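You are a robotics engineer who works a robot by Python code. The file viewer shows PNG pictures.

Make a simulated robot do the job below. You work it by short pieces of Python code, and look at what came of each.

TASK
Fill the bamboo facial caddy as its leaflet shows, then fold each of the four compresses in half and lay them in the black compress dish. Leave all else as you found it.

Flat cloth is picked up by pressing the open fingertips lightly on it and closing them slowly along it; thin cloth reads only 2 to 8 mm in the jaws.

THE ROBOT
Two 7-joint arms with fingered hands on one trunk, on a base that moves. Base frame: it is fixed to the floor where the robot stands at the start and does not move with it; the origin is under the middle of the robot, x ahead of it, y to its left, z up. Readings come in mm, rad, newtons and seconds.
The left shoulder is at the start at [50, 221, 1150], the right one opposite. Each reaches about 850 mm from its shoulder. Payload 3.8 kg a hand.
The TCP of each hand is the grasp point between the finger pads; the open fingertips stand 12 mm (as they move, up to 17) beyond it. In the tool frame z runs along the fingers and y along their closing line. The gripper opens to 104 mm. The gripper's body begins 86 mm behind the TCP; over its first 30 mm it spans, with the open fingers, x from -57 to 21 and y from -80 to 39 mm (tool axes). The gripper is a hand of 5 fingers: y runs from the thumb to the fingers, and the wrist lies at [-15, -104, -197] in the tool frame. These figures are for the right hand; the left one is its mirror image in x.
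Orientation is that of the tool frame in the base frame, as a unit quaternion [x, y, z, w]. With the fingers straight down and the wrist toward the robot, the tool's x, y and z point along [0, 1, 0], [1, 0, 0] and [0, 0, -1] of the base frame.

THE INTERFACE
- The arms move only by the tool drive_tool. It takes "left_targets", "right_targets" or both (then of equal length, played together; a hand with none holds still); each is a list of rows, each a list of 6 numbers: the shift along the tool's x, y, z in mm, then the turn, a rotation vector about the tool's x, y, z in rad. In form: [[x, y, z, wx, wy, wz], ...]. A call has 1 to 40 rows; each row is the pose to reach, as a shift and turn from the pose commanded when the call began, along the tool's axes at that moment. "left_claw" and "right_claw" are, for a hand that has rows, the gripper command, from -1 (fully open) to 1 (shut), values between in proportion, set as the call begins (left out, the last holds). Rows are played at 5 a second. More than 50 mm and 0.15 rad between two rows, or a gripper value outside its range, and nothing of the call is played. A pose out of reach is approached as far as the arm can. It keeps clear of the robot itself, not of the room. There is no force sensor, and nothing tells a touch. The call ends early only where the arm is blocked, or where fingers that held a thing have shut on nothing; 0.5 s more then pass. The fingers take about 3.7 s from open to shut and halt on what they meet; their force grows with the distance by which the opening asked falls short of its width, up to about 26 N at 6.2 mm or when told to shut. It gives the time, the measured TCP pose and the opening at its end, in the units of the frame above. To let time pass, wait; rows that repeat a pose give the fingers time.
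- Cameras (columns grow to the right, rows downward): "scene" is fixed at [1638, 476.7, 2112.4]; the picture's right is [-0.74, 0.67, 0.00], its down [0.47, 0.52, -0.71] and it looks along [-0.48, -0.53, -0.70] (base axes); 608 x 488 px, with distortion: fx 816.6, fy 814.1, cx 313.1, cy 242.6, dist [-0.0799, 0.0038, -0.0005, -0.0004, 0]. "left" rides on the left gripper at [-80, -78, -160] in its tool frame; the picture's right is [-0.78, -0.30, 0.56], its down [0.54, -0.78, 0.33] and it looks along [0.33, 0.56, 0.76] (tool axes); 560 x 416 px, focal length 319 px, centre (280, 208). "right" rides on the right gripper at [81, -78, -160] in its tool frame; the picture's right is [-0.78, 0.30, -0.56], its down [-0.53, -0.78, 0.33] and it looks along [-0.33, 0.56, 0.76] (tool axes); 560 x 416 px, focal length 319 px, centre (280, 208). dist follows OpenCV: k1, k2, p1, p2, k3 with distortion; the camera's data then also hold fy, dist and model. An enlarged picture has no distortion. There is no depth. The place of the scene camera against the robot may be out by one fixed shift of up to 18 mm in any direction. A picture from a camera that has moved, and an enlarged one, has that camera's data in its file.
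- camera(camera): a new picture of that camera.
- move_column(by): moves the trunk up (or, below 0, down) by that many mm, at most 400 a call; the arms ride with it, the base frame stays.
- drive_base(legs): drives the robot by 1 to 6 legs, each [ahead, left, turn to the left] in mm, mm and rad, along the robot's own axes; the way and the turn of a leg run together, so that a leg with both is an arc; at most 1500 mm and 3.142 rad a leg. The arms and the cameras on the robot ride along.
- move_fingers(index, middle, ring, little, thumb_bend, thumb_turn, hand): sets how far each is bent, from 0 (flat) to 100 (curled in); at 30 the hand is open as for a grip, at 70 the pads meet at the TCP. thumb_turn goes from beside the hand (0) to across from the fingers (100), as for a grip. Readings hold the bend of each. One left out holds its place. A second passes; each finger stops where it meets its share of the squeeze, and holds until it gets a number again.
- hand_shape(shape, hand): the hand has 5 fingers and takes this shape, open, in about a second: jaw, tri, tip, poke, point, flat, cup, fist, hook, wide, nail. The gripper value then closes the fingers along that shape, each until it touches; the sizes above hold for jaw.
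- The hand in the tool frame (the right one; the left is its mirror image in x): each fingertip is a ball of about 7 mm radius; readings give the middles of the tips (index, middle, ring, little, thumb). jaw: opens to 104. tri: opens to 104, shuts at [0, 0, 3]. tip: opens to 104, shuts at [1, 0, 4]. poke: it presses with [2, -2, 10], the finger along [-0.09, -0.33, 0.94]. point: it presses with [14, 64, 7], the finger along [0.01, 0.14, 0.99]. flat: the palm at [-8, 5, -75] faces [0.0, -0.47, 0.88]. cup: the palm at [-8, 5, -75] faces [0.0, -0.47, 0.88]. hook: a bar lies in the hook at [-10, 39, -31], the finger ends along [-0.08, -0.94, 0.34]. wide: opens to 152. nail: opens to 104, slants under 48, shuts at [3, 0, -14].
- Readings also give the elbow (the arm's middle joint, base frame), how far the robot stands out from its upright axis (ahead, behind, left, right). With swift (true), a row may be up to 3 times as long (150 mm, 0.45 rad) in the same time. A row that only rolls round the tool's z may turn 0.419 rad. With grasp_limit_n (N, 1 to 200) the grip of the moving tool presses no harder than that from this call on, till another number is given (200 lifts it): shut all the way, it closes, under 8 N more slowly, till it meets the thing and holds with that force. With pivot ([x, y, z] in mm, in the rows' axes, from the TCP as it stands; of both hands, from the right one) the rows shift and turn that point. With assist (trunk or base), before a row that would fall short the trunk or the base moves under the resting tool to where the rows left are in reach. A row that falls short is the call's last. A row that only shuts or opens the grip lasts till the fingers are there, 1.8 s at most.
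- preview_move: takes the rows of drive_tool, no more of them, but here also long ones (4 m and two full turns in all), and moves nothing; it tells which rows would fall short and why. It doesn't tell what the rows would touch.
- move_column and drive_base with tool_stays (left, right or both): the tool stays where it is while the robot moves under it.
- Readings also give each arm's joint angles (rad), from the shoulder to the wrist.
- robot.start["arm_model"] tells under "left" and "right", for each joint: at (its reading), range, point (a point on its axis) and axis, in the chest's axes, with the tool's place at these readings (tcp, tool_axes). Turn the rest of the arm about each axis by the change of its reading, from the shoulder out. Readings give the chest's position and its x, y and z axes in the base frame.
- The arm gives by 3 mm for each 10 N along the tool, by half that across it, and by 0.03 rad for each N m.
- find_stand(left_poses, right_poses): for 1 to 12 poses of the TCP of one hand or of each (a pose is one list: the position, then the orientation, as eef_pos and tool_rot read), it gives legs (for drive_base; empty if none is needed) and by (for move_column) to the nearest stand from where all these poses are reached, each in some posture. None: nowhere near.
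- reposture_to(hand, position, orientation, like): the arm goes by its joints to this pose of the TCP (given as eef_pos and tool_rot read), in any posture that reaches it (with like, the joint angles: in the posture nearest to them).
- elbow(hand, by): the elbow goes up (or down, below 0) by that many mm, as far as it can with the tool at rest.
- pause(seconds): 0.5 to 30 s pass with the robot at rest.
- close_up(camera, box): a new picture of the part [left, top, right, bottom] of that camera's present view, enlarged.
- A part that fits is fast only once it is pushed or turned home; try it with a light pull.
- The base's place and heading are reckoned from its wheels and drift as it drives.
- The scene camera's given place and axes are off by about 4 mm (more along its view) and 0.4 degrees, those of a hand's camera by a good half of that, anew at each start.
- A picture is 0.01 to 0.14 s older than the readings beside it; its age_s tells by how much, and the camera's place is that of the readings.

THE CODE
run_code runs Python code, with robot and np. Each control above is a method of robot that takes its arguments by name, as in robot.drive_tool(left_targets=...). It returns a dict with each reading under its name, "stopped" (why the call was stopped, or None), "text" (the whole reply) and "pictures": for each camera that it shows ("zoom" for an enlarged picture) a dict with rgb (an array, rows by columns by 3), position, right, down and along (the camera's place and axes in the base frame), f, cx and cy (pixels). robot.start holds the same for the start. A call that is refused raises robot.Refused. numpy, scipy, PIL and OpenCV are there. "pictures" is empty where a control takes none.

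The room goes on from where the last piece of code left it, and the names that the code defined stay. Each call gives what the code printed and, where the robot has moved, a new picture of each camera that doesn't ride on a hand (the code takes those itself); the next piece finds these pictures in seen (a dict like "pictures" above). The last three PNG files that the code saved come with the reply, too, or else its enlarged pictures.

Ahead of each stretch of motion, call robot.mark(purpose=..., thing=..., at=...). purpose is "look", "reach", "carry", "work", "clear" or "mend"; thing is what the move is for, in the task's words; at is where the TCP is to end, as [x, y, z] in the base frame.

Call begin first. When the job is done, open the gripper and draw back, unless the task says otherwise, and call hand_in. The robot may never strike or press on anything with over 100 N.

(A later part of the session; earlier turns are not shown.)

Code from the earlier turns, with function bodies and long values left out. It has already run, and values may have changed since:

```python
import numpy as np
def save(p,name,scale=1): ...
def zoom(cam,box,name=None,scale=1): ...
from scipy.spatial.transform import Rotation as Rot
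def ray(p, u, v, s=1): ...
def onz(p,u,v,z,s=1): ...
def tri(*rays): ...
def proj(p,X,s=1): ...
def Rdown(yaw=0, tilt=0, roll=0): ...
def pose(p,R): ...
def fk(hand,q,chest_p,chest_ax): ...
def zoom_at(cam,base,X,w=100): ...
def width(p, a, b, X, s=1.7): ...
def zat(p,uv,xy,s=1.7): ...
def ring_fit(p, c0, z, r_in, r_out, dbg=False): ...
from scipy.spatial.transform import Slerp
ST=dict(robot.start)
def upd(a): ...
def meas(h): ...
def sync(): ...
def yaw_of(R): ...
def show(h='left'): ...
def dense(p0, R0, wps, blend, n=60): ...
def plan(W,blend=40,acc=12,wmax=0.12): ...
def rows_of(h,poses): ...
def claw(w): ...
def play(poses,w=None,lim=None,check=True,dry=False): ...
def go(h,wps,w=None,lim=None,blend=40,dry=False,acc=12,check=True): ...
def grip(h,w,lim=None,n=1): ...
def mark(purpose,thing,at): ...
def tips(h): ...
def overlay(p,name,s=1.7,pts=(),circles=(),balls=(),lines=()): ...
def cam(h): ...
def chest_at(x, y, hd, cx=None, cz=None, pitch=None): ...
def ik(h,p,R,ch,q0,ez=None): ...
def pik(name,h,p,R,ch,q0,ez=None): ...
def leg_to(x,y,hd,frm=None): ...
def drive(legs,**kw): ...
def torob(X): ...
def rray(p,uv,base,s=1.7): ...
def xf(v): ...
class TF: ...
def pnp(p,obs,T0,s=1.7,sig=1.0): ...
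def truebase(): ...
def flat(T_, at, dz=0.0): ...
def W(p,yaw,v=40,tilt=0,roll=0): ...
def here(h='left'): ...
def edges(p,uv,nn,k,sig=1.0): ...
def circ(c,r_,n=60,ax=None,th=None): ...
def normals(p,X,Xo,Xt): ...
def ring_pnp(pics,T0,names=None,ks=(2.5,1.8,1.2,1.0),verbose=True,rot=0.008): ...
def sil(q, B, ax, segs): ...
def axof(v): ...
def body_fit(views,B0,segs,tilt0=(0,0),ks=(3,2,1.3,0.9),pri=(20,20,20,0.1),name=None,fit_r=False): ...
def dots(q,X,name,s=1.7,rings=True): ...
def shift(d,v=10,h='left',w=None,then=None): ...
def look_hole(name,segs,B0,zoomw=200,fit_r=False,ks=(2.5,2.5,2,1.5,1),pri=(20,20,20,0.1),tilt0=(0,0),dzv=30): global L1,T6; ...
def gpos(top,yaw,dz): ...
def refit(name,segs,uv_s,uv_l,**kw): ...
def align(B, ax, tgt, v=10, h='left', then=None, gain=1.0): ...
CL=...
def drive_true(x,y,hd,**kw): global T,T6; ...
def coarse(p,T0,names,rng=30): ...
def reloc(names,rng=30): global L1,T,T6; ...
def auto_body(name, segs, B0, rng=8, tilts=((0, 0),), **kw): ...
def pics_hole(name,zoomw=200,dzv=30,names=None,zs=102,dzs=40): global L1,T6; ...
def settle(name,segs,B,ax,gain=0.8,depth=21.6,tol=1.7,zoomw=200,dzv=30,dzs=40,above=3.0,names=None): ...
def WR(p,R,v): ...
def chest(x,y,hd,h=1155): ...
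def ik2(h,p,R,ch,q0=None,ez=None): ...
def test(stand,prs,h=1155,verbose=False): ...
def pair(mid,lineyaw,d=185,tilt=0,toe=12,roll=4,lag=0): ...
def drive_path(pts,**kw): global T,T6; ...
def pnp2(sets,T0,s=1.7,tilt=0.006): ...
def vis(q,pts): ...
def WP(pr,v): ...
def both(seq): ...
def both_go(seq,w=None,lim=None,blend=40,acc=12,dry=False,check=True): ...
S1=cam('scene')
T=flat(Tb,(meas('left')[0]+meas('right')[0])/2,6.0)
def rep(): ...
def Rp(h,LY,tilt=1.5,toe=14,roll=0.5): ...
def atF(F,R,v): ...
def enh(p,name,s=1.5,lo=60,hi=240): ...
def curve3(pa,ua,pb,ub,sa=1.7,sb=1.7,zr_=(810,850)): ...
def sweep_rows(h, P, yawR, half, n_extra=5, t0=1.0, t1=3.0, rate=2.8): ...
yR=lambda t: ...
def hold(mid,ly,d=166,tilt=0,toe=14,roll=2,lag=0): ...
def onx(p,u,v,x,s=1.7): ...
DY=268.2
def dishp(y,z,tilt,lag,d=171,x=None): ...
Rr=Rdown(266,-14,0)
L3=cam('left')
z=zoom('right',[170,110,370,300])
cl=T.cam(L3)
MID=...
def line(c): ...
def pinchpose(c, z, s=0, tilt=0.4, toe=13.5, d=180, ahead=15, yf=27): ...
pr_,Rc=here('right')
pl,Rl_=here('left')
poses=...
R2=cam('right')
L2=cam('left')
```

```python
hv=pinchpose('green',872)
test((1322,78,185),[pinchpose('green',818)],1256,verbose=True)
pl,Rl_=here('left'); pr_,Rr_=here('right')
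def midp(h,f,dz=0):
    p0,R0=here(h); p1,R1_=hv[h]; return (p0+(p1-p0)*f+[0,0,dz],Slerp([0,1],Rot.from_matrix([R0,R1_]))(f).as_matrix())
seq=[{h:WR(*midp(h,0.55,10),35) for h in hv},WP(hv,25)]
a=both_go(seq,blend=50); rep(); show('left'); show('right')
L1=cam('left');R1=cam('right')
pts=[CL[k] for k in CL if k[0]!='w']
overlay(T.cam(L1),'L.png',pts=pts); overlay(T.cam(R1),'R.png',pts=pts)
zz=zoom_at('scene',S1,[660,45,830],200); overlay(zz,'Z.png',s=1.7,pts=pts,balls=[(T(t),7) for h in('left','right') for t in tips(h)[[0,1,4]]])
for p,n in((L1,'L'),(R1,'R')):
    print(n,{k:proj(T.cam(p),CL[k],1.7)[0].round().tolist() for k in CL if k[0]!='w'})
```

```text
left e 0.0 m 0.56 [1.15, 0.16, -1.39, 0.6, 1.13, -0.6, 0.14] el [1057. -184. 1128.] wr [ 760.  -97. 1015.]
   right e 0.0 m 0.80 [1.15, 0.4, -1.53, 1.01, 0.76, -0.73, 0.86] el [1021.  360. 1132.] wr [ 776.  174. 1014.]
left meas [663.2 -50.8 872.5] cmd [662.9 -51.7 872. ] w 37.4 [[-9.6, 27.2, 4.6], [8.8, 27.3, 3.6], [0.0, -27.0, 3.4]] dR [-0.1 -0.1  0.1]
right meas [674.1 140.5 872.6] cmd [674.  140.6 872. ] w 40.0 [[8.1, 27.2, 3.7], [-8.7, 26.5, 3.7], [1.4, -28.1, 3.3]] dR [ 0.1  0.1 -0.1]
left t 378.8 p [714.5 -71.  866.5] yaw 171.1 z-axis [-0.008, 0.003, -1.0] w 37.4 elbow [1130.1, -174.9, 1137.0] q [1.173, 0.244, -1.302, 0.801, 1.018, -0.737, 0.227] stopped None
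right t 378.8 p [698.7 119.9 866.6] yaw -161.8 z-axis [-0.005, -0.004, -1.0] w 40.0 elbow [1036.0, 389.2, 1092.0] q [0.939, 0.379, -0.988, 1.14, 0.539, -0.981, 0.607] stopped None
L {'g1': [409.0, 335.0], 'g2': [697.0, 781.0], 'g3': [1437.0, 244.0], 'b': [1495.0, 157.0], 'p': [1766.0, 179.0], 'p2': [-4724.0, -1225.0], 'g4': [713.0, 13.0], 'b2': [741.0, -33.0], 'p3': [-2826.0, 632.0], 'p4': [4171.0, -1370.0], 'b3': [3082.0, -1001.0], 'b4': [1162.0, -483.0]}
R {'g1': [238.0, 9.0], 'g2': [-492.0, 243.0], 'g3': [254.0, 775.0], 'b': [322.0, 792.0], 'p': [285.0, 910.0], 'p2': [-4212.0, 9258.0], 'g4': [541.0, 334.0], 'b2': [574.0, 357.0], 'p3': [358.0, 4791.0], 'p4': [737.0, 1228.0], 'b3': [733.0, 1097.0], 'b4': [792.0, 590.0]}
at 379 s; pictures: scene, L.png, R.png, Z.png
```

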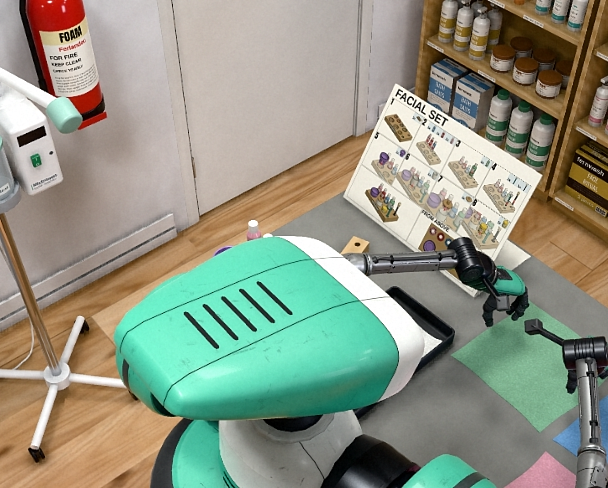

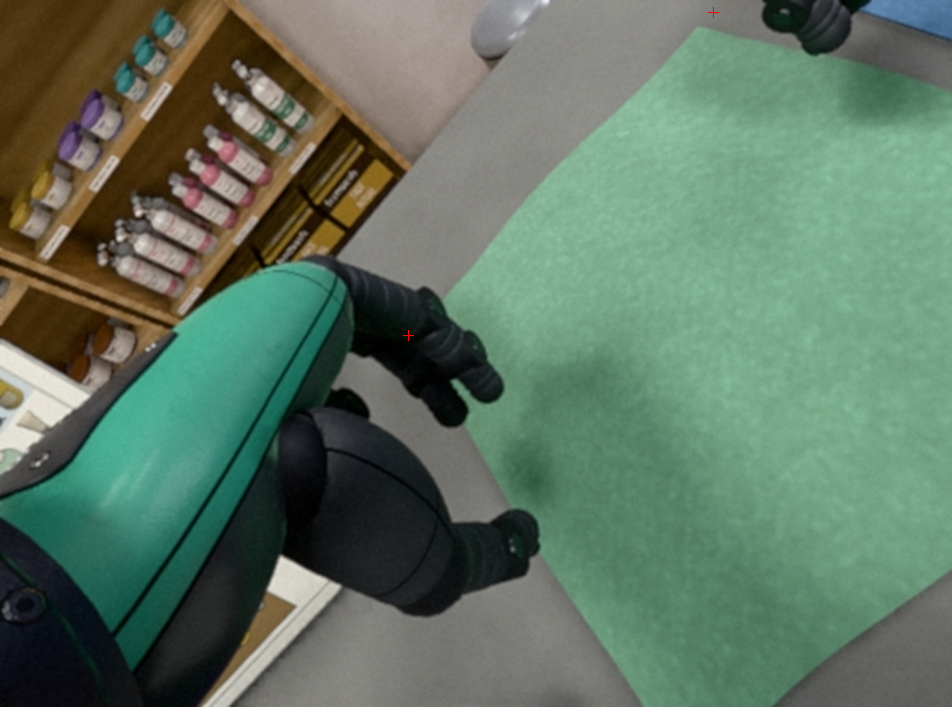

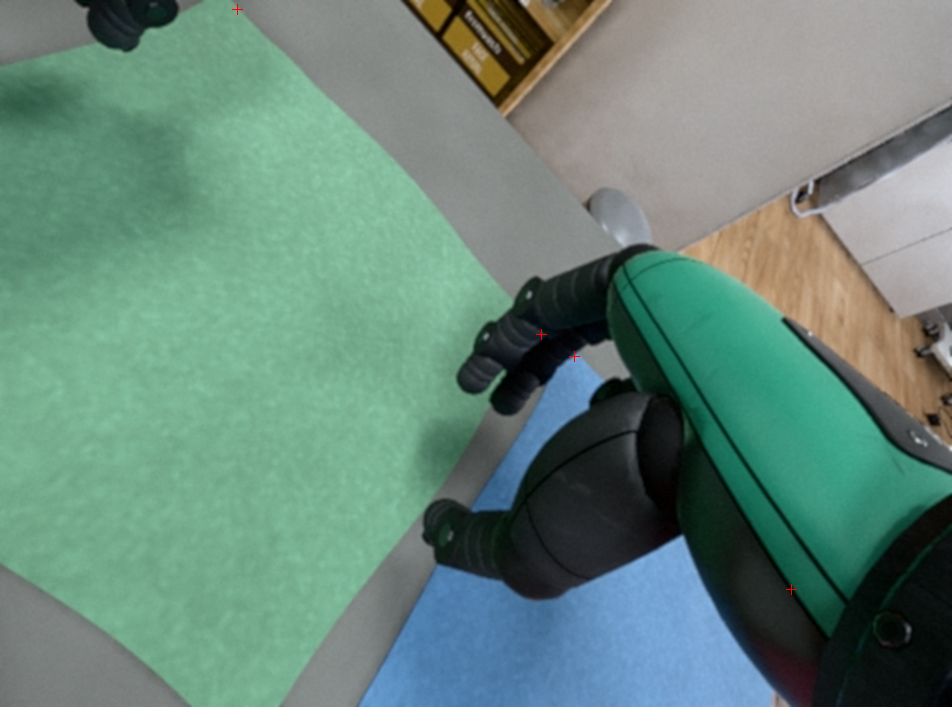

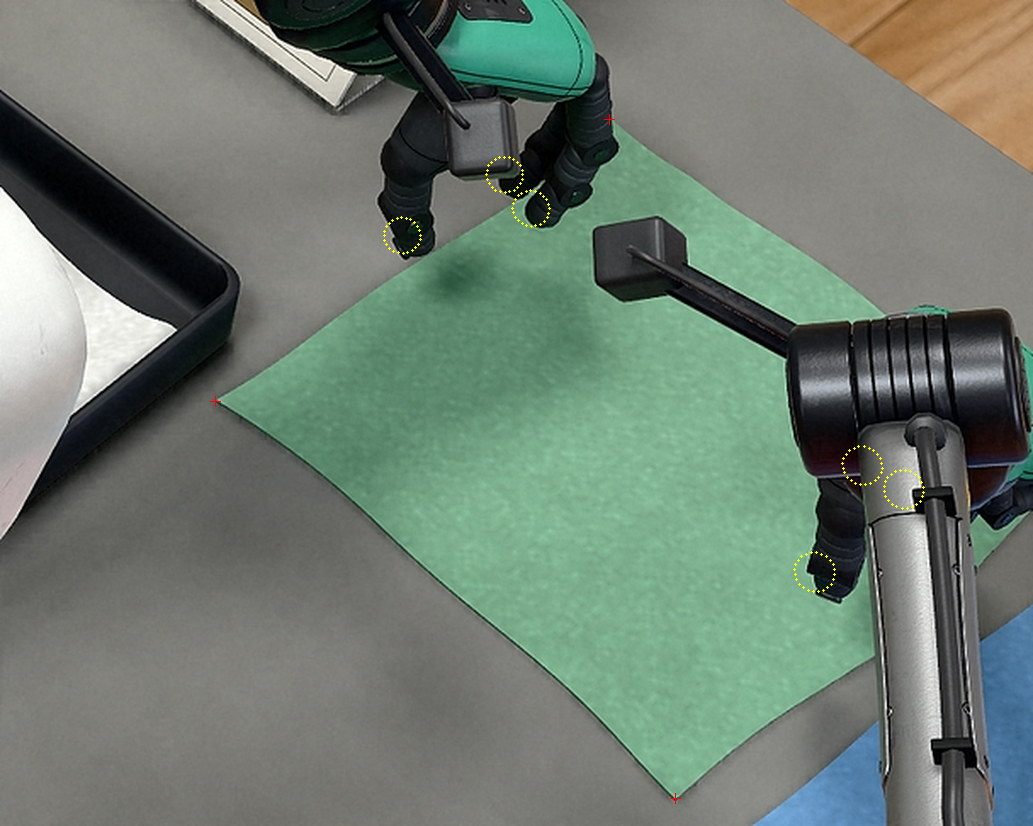

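```python
cl=T.cam(L1);cr=T.cam(R1)
for z_ in(811,):
    print('L far',[onz(cl,*uv,z_,1.7)[:2] for uv in[(447,297),(530,195),(640,85),(697,27)]])
    print('L side',[onz(cl,*uv,z_,1.7)[:2] for uv in[(468,430),(545,560),(642,705)]],'R side from L',[onz(cl,*uv,z_,1.7)[:2] for uv in[(780,47),(950,90)]])
    print('L near',[onz(cl,*uv,z_,1.7)[:2] for uv in[(778,705),(860,635),(950,568)]])
    print('R far',[onz(cr,*uv,z_,1.7)[:2] for uv in[(243,10),(340,105),(415,182),(510,297)]])
    print('R side',[onz(cr,*uv,z_,1.7)[:2] for uv in[(485,415),(400,540),(282,705)]],'L side from R',[onz(cr,*uv,z_,1.7)[:2] for uv in[(0,66),(90,45),(200,3)]])
    print('R near',[onz(cr,*uv,z_,1.7)[:2] for uv in[(0,564),(100,628),(188,705)]])
print('scene far',[onz(zz,*uv,814,1.7)[:2] for uv in[(615,121),(690,182),(790,243),(880,312)]])
print('scene near',[onz(zz,*uv,814,1.7)[:2] for uv in[(219,400),(300,455),(400,545),(500,632),(580,697),(674,797)]])
print('scene sides',[onz(zz,*uv,814,1.7)[:2] for uv in[(330,325),(440,248),(520,200),(760,724),(870,660),(1000,545)]])
```

```text
L far [array([532.9, -32.5]), array([529.6,  42.4]), array([538.3, 122.3]), array([541.9, 160.8])]
L side [array([608.1, -70.5]), array([682.7, -77.2]), array([743.3, -78.9])] R side from L [array([591.2, 161.8]), array([665. , 162.5])]
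L near [array([767. , -41.7]), array([767. ,  -8.1]), array([768.6,  24.3])]
R far [array([527.4, -65. ]), array([526.4,  -0.5]), array([527.7,  55.9]), array([540. , 140.2])]
R side [array([614.6, 163.3]), array([692. , 157.6]), array([761.7, 150.8])] L side from R [array([644.5, -79.6]), array([609. , -75.3]), array([545.7, -75.6])]
R near [array([770.1,  52.6]), array([770.3,  86.7]), array([774.9, 123.6])]
scene far [array([532.1, -62.3]), array([536.2, -20.8]), array([532.7,  26.4]), array([535.6,  72.1])]
scene near [array([766.9, -77.1]), array([763.7, -38.1]), array([768. ,  15.3]), array([771.1,  65.9]), array([771.8, 103.8]), array([780.8, 153.2])]
scene sides [array([705.2, -72. ]), array([641. , -67.8]), array([596.3, -61.9]), array([731.9, 155.6]), array([678.2, 166.4]), array([597.4, 169.3])]
at 379 s; pictures: none, as the robot has not moved
```

```python
T=TF(T.R,T.t+np.array([1.5,7,0])); T6=T
MID['green']=tuple(m+np.array([-2.5,1,0]) for m in MID['green'])
def land(c,z0=819.5):
    both_go([WP(pinchpose(c,z0+12),22),WP(pinchpose(c,z0),5)],blend=8); rep()
land('green')
```

```text
left meas [660.6 -51.  821.2] cmd [660.4 -50.7 819.5] w 37.9 [[-9.6, 27.2, 4.6], [8.8, 26.2, 3.7], [0.4, -28.1, 3.3]] dR [-0.2 -0.  -0.1]
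right meas [671.8 141.4 821. ] cmd [671.5 141.6 819.5] w 40.3 [[8.1, 27.2, 3.7], [-8.7, 26.5, 3.7], [-1.2, -27.5, 2.9]] dR [ 0.1 -0.1 -0.1]
at 380 s; pictures: scene
```

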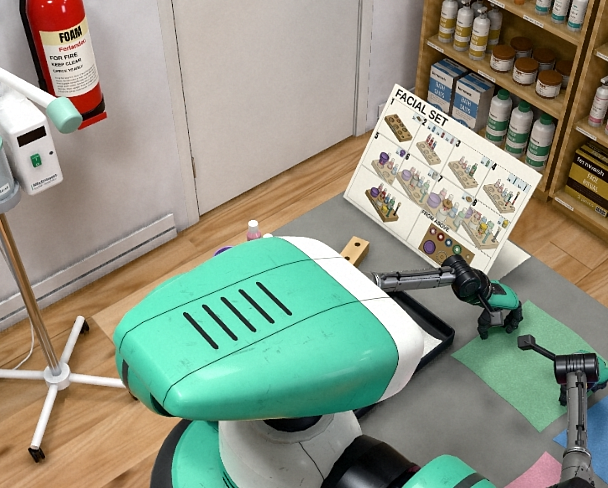

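```python
TILT={'left':0.25,'right':-0.25}
def pp2(c,z,**kw):
    zz_=z if isinstance(z,dict) else {'left':z,'right':z}
    return {h:pinchpose(c,zz_[h],tilt=TILT[h],**kw)[h] for h in TILT}
def sweep(c,z,extra=4):
    n=7; poses={'left':[],'right':[]}
    for i in range(1,n+extra+1):
        f=min(1,i/n); pr=pp2(c,z,s=38*f,yf=27-20*f)
        for h in poses: poses[h].append(WR(*pr[h],5)[:2])
    return poses
both_go([WP(pp2('green',817.8),4)]); rep()
a=play(sweep('green',817.8),w=0,lim=200); rep()
L2=cam('left');R2=cam('right');save(L2,'L.png',1.7);save(R2,'R.png',1.7)
zz=zoom_at('scene',S1,[660,45,830],200); overlay(zz,'Z.png',s=1.7,pts=pts)
```

```text
left meas [660.4 -50.6 820.9] cmd [660.4 -50.7 817.8] w 40.3 [[-9.6, 27.2, 4.6], [8.9, 26.8, 3.6], [0.4, -28.1, 3.3]] dR [-0.2  0.  -0.1]
right meas [671.6 141.5 820.8] cmd [671.5 141.6 817.8] w 40.5 [[8.1, 27.2, 3.7], [-8.7, 26.5, 3.7], [-0.2, -27.5, 2.5]] dR [-0.   0.1 -0.1]
left meas [679.9 -46.  819.3] cmd [679.2 -47.1 817.8] w 0.0 [[-8.3, -1.6, 2.2], [10.0, 15.3, 2.0], [1.3, 11.0, -0.7]] dR [ 0.  -0.1  0.1]
right meas [689.8 137.3 821.5] cmd [689.8 135.8 817.8] w 1.9 [[9.1, 15.6, 2.2], [-4.3, 12.2, 4.6], [1.9, 0.9, 3.1]] dR [-0.2  0.   0. ]
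at 384 s; pictures: scene, L.png, R.png, Z.png
```

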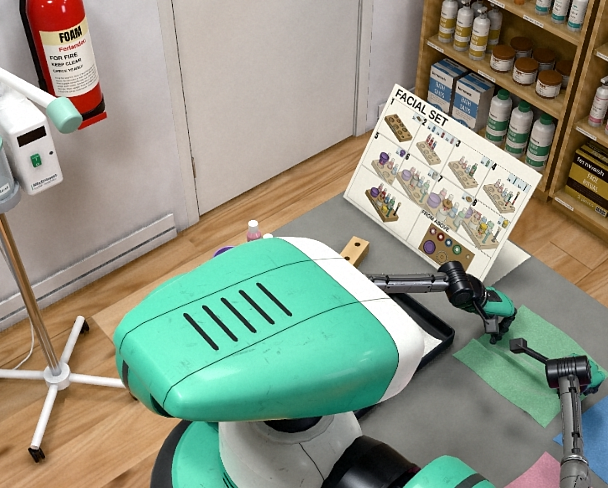

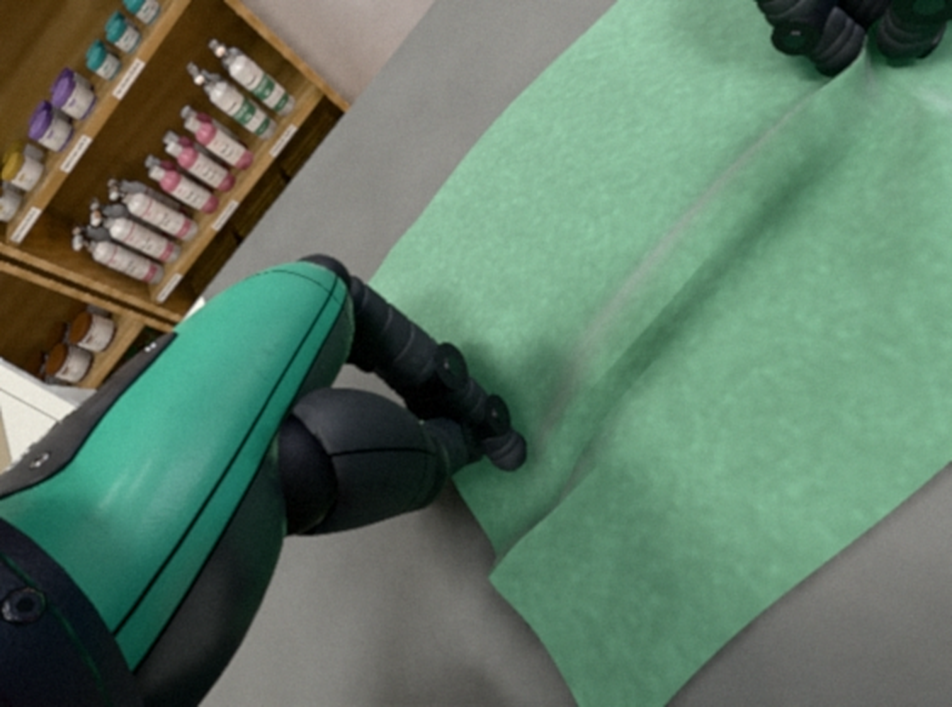

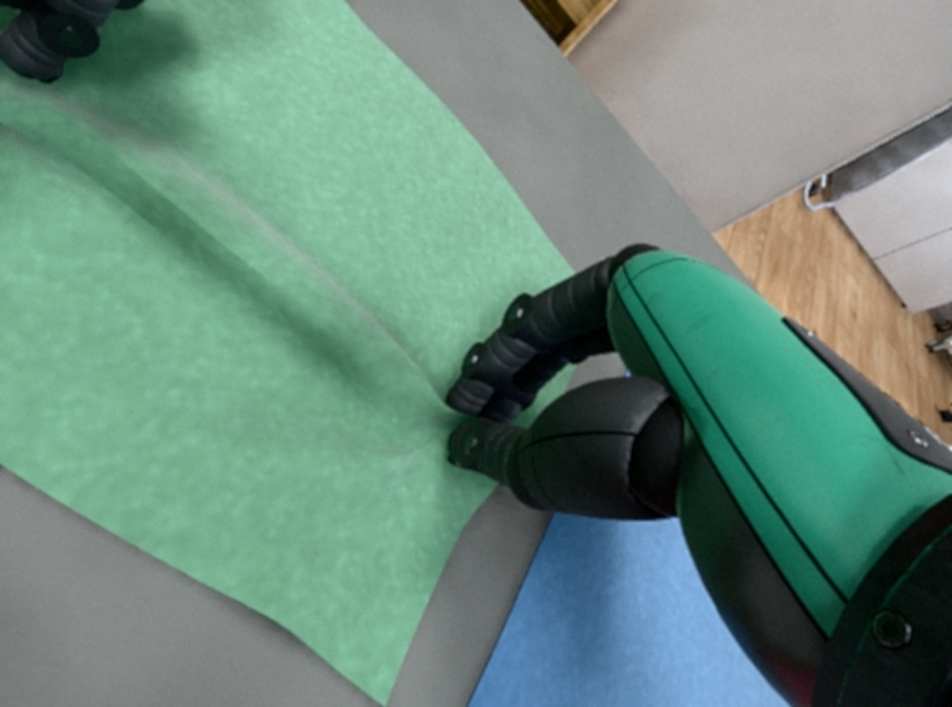

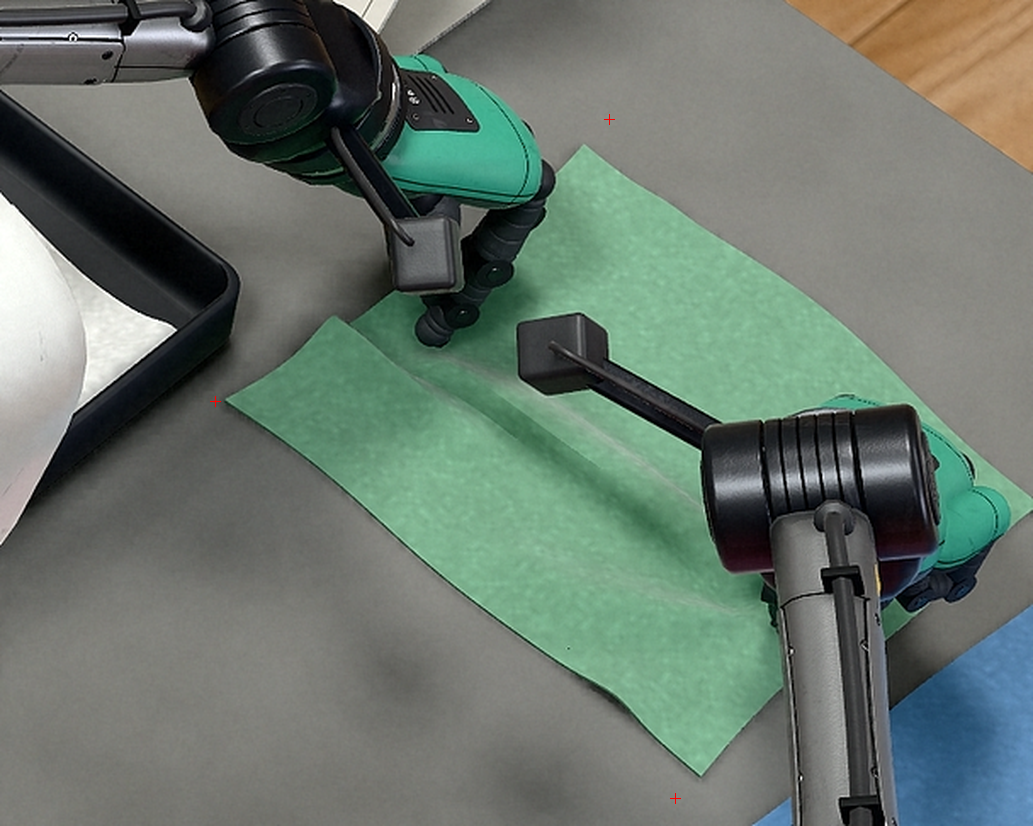

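```python
print('g1',onz(zz,584,145,814,1.7),'g2',onz(zz,226,401,814,1.7),'ruck',onz(zz,335,317,822,1.7),onz(zz,420,385,820,1.7),[onz(zz,*uv,814,1.7) for uv in[(680,212),(300,455),(1030,505),(702,775)]])
pl,Rc=here('left')
mark('mend','green compress',T.inv()([690,-46,818]))
go('left',[WR(pl+[4,0,14],Rc,8)],check=False)
a=upd(robot.move_fingers(hand='left',index=47,middle=47,thumb_bend=65)); rep(); print(ST['left_bend'])
zr=zoom('right',[0,0,200,150]); enh(zr,'R.png',1.7,lo=0,hi=200)
```

```text
g1 [552.5 -62.8 814. ] g2 [765.2 -74.9 814. ] ruck [706.4 -70.  822. ] [706.4 -26.2 820. ] [array([552.6, -13.7, 814. ]), array([763.7, -38.1, 814. ]), array([572.7, 166.4, 814. ]), array([765.7, 154.4, 814. ])]
left meas [684.2 -47.7 832.1] cmd [683.2 -47.1 831.8] w 35.4 [[-6.3, 36.1, 4.7], [10.7, 38.1, 3.9], [0.3, -14.5, 2.3]] dR [-0.1  0.  -0.1]
right meas [689.9 137.  821.5] cmd [689.8 135.8 817.8] w 1.9 [[9.1, 15.6, 2.2], [-4.3, 12.2, 4.6], [1.9, 0.9, 3.1]] dR [-0.2  0.   0. ]
[48.0, 47.0, 99.0, 100.0, 65.0, 100.0]
at 387 s; pictures: scene, R.png
```

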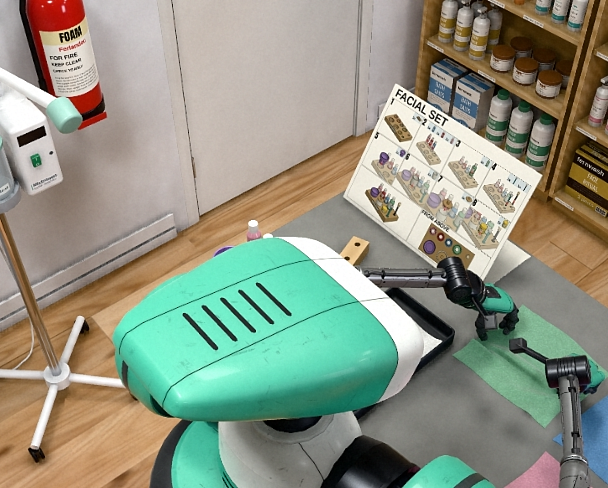

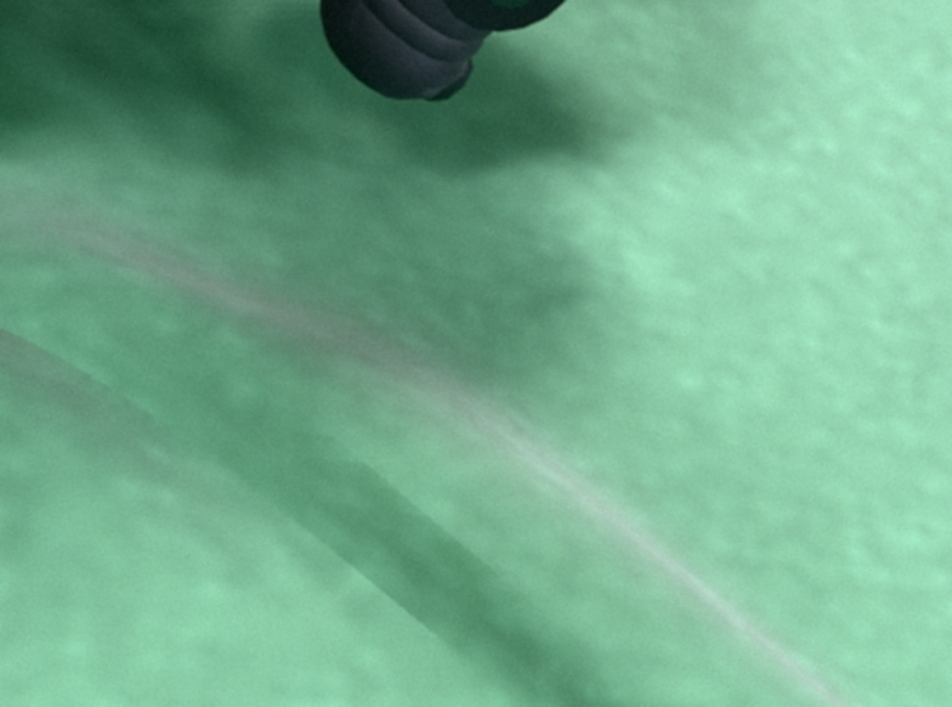

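```python
ly=line('green')[1]
Rl=Rdown(ly-13,1.2,0); ft=np.array([2,37,4.2]); p=np.array([652,-37,0])-Rl@ft; p[2]=817.6; print(p)
go('left',[WR(p+[0,0,9],Rl,8),WR(p,Rl,4)],blend=4); rep(); print([T(t) for t in tips('left')[[0,1,4]]])
a=upd(robot.move_fingers(hand='left',index=59,middle=59)); rep(); print(ST['left_bend'])
zl=zoom('left',[210,170,400,360]); enh(zl,'L.png',1.5,lo=0,hi=180)
zr=zoom('right',[0,0,160,120]); enh(zr,'R.png',1.5,lo=0,hi=200)
zz=zoom_at('scene',S1,[660,-30,830],110); overlay(zz,'Z.png',s=1.7,pts=[[552.5,-62.8,814],[765.2,-74.9,814]])
```

```text
[688.1 -45.5 817.6]
left meas [688.9 -45.3 821.5] cmd [688.1 -45.5 817.6] w 37.4 [[-5.9, 37.0, 3.6], [10.7, 38.1, 3.9], [1.0, -15.6, 2.9]] dR [0.1 0.2 0.1]
right meas [690.1 137.  821.5] cmd [689.8 135.8 817.8] w 1.9 [[9.1, 15.6, 2.2], [-4.3, 12.2, 4.6], [1.9, 0.9, 3.1]] dR [-0.2  0.   0. ]
[array([655. , -29.2, 818.6]), array([649.2, -44.8, 818.4]), array([703.5, -50.7, 818.3])]
left meas [688.1 -45.  821.7] cmd [688.1 -45.5 817.6] w 22.7 [[-6.6, 21.6, 4.1], [11.1, 22.1, 4.0], [1.0, -15.6, 2.9]] dR [0.1 0.2 0.1]
right meas [690.1 137.  821.5] cmd [689.8 135.8 817.8] w 1.9 [[9.1, 15.6, 2.2], [-4.3, 12.2, 4.6], [1.9, 0.9, 3.1]] dR [-0.2  0.   0. ]
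[59.0, 58.0, 99.0, 100.0, 64.0, 100.0]
at 389 s; pictures: scene, L.png, R.png, Z.png
```

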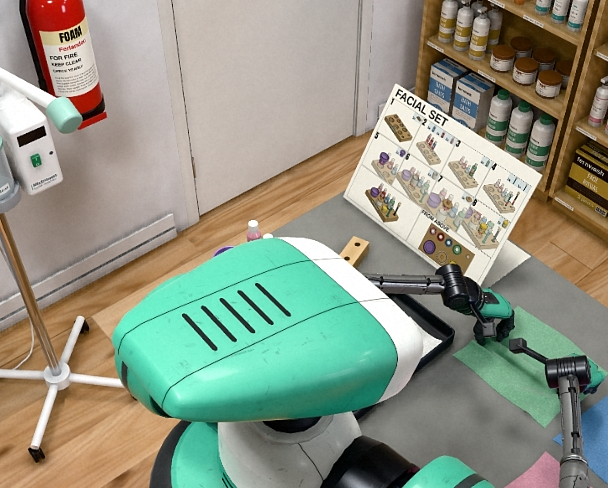

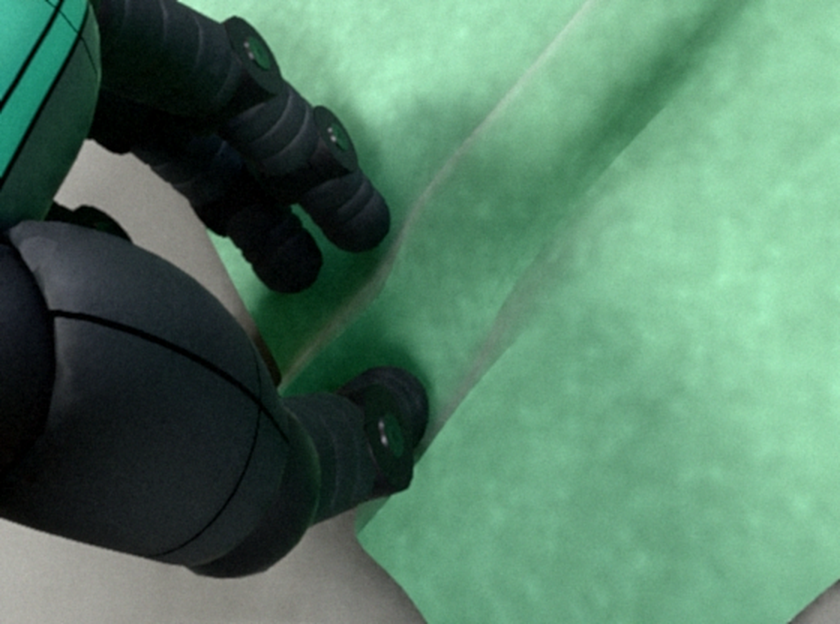

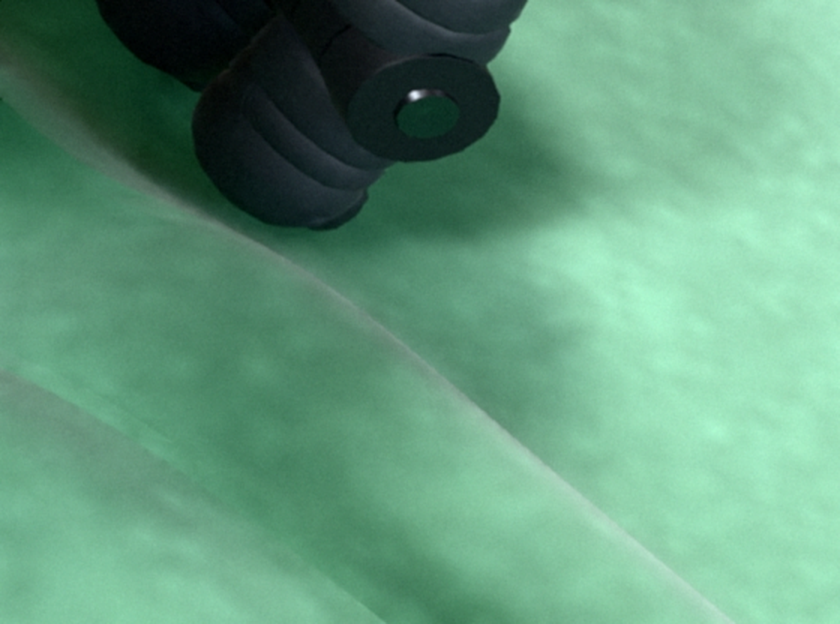

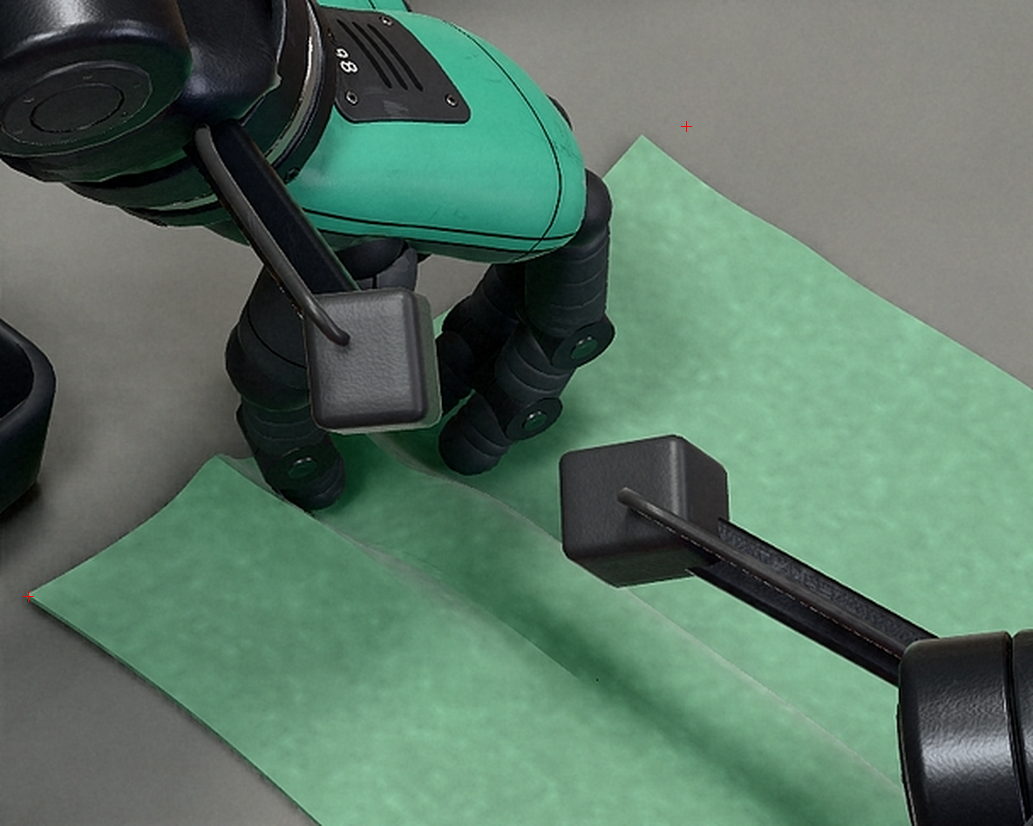

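```python
a=upd(robot.move_fingers(hand='left',index=72,middle=72)); rep(); print(ST['left_bend'])
zl=zoom('left',[210,170,400,360]); enh(zl,'L.png',1.5,lo=0,hi=180)
zz=zoom_at('scene',S1,[680,-35,830],80); enh(zz,'Z.png',1.5,lo=0,hi=180)
```

```text
left meas [688.1 -44.8 821.1] cmd [688.1 -45.5 817.6] w 3.4 [[-5.8, 4.0, 2.4], [9.7, 3.9, 0.2], [1.0, -12.9, 3.6]] dR [0.1 0.2 0.1]
right meas [690.  137.  821.5] cmd [689.8 135.8 817.8] w 1.9 [[9.1, 15.6, 2.2], [-4.3, 12.2, 4.6], [1.9, 0.9, 3.1]] dR [-0.2  0.   0. ]
[72.0, 72.0, 99.0, 100.0, 65.0, 100.0]
at 390 s; pictures: scene, L.png, Z.png
```

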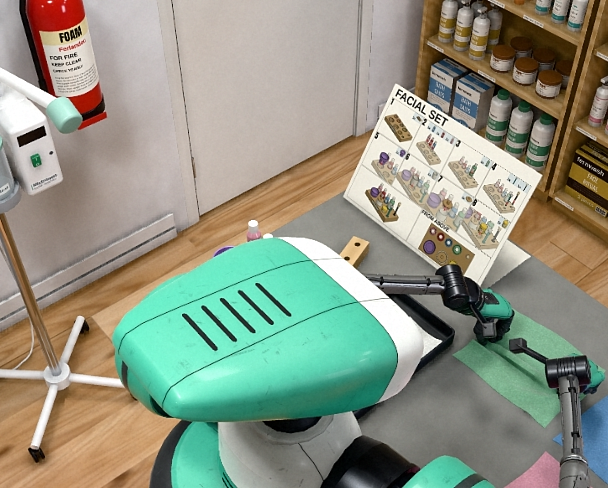

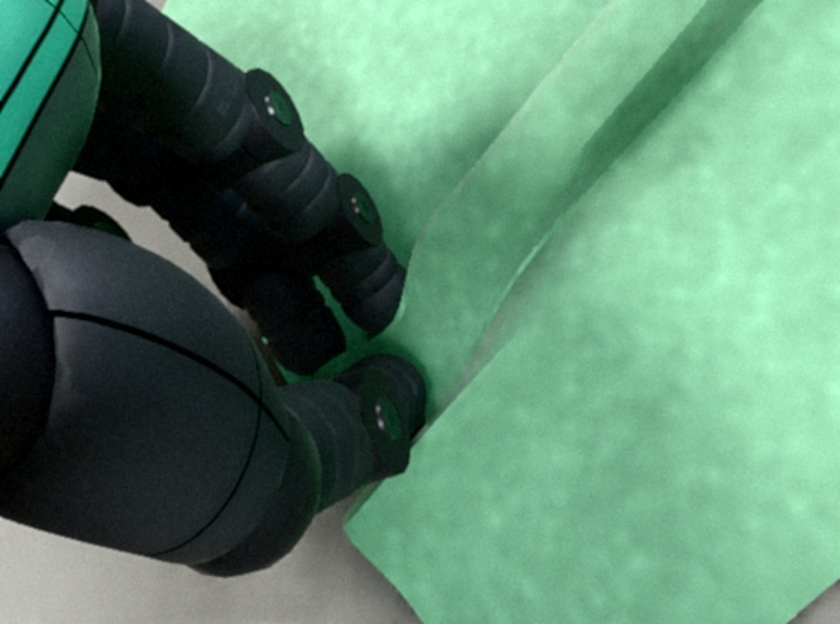

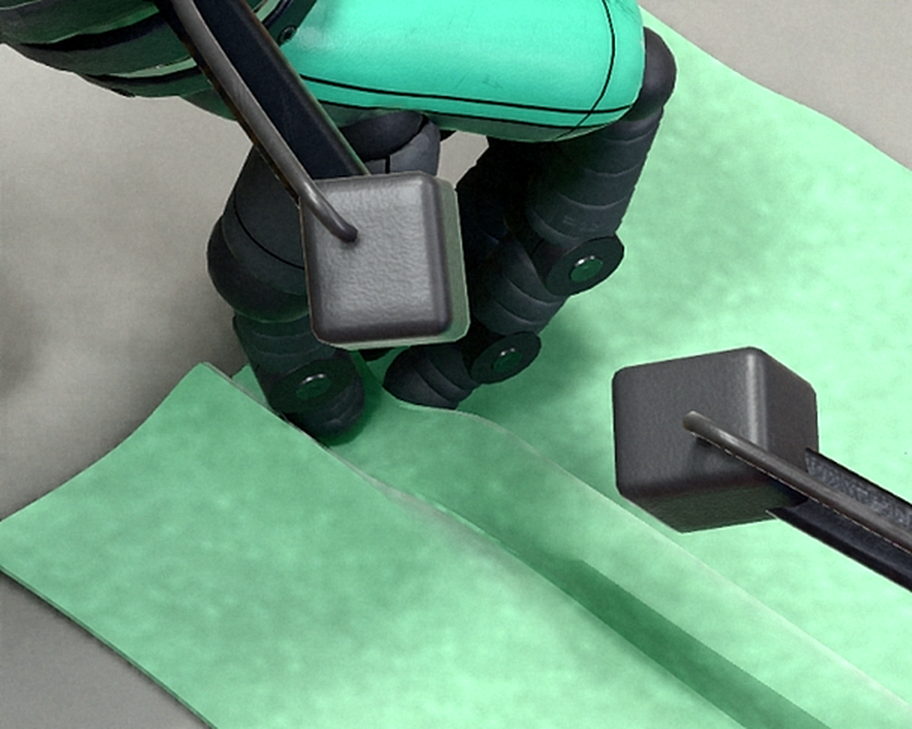

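```python
a=grip('left',0,lim=200,n=2); rep()
pl,Rc=here('left'); pr_,Rr=here('right')
mark('work','green compress',T.inv()([685,135,965]))
a=both_go([{'left':WR(pl+[0,0,32],Rc,8),'right':WR(pr_+[0,0,32],Rr,8)}],check=False); rep()
L2=cam('left');R2=cam('right');save(L2,'L.png',1.7);save(R2,'R.png',1.7)
zz=zoom_at('scene',S1,[660,45,830],200); overlay(zz,'Z.png',s=1.7,pts=pts)
```

```text
left meas [688.5 -45.2 821.5] cmd [688.1 -45.5 817.6] w 0.0 [[-9.0, 0.9, 3.4], [9.4, 0.9, 3.2], [0.0, -11.2, 3.6]] dR [-0.2  0.2  0.1]
right meas [690.2 136.7 821.6] cmd [689.8 135.8 817.8] w 1.9 [[9.1, 15.6, 2.2], [-4.3, 12.2, 4.6], [1.9, 0.9, 3.1]] dR [-0.2 -0.  -0.1]
left meas [689.1 -45.3 849.5] cmd [688.1 -45.5 849.6] w 0.0 [[-10.2, 2.4, 3.8], [8.5, -0.6, 0.9], [-0.7, -8.1, 3.0]] dR [-0.1  0.1  0.1]
right meas [690.  135.8 850.7] cmd [689.8 135.8 849.8] w 2.9 [[8.7, 14.5, 3.8], [-11.7, 10.5, 4.1], [-0.2, 2.7, 1.7]] dR [-0.   0.1 -0.1]
at 394 s; pictures: scene, L.png, R.png, Z.png
```

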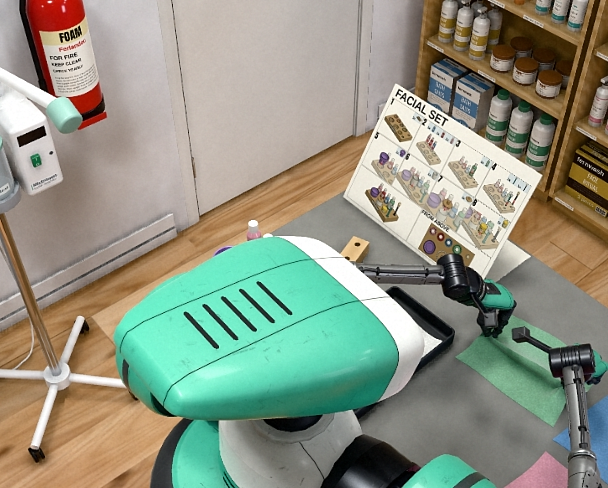

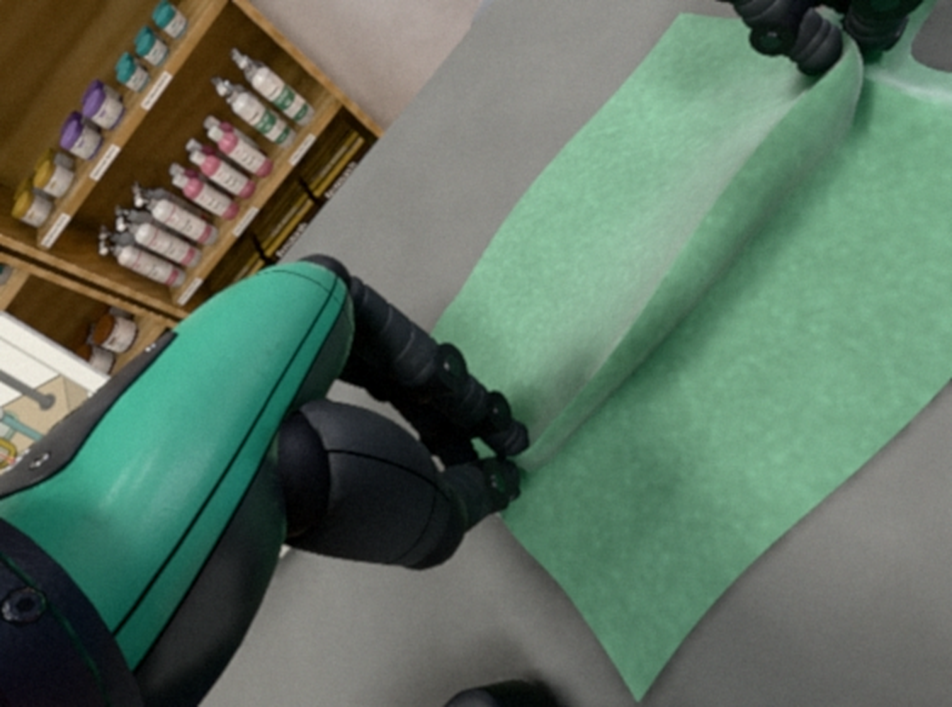

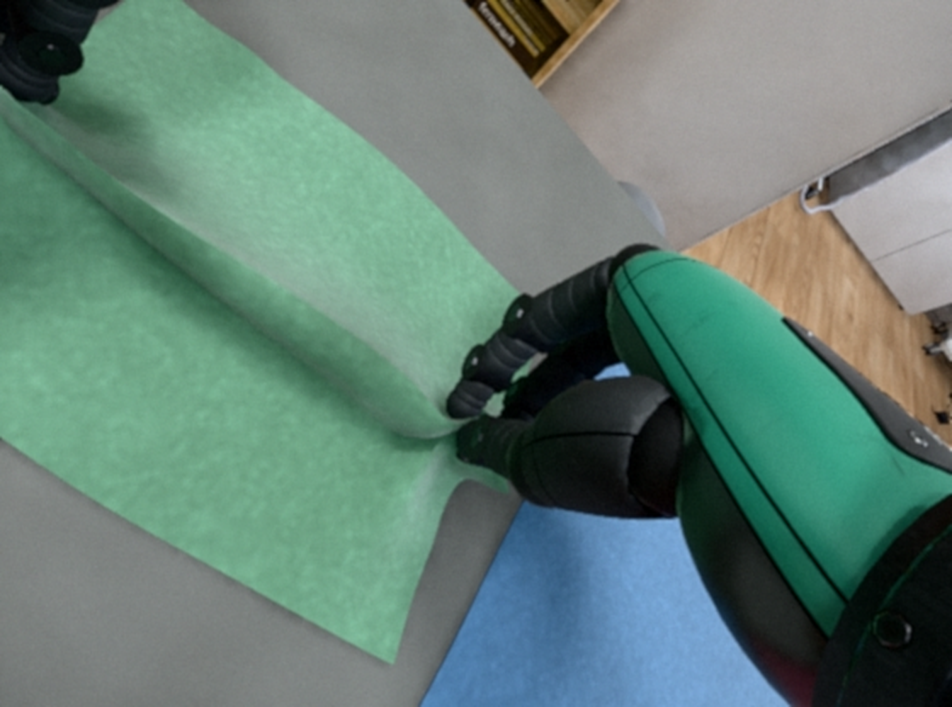

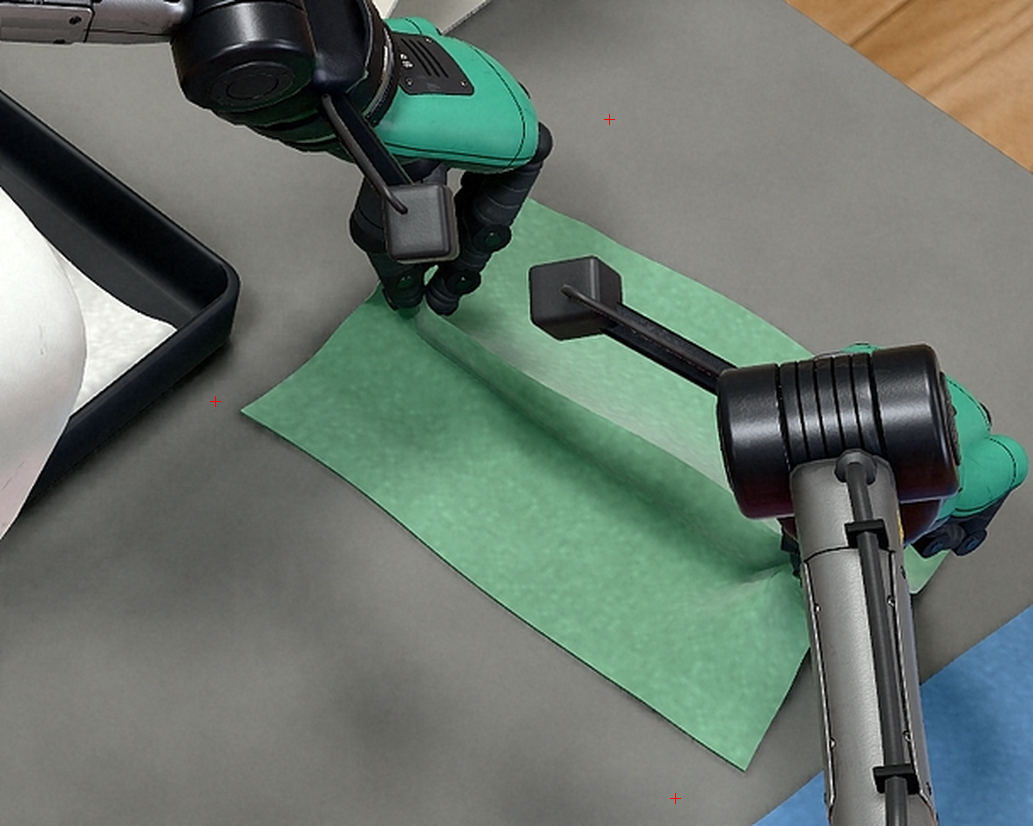

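```python
OFF={'left':np.array([0,-4,0.]),'right':np.array([0,7,0.])}
pp={h:here(h)[0]+here(h)[1]@OFF[h] for h in OFF}; print(pp,np.linalg.norm(pp['left']-pp['right']))
def rotb(p,c,deg): 
    c=np.array([c[0],c[1],0]); return c+Rot.from_euler('z',deg,degrees=True).apply(np.array(p,float)-c)
def carry_seq(dturn,D,zc=970,tilt=8,lag=16):
    pp={h:here(h)[0]+here(h)[1]@OFF[h] for h in OFF}; m0=(pp['left']+pp['right'])/2; d=pp['right']-pp['left']; ly0=180-np.degrees(np.arctan2(d[0],d[1]))
    m1=rotb([882,-222,zc],truebase(),-dturn); ly1=DY-dturn
    seq=[WP(hold([m0[0],m0[1],900],ly0,d=D,toe=13.5,roll=1),16)]
    for f,z_ in((0.08,950),(0.35,zc),(0.7,zc),(1,zc)):
        m=m0+(m1-m0)*f; m[2]=z_
        seq.append(WP(hold(m,ly0+(ly1-ly0)*f,d=D,tilt=tilt*f,lag=lag*f),24))
    print(m0,ly0,m1,ly1); return seq
seq=carry_seq(33,181)
a=both_go(seq,blend=25); rep(); show('left'); show('right')
L2=cam('left');R2=cam('right');save(L2,'L.png',1.7);save(R2,'R.png',1.7)
zz=zoom_at('scene',S1,[780,50,900],200); save(zz,'Z.png',1.7)
```

```text
{'left': array([692. , -46.6, 849.5]), 'right': array([682.9, 134.6, 849.8])} 181.4398498439732
[687.4  44.  849.6] 182.86936030973024 [786.  68. 970.] 235.2
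left meas [857.   14.3 970.8] cmd [856.7  14.7 970.5] w 0.0 [[-9.8, 3.8, 4.0], [9.3, -2.3, 0.4], [-2.2, -8.4, 2.1]] dR [ 0.1 -0.2 -0.1]
right meas [716.  124.8 969.6] cmd [715.9 125.2 969. ] w 2.9 [[8.7, 13.3, 2.0], [-11.7, 10.5, 4.1], [-0.2, 2.7, 1.7]] dR [-0.1 -0.2 -0.1]
left t 397.5 p [896.8  13.2 964.8] yaw -146.9 z-axis [-0.083, -0.091, -0.992] w 0.0 elbow [1159.0, -217.0, 1125.0] q [1.114, 0.414, -1.384, 1.888, 0.356, -1.803, 1.606] stopped None
right t 397.5 p [741.9 103.1 963.6] yaw -118.7 z-axis [-0.036, -0.141, -0.989] w 2.9 elbow [1035.0, 442.0, 1113.9] q [0.97, 0.564, -0.881, 1.351, 1.258, -0.97, -0.346] stopped None
at 398 s; pictures: scene, L.png, R.png, Z.png
```

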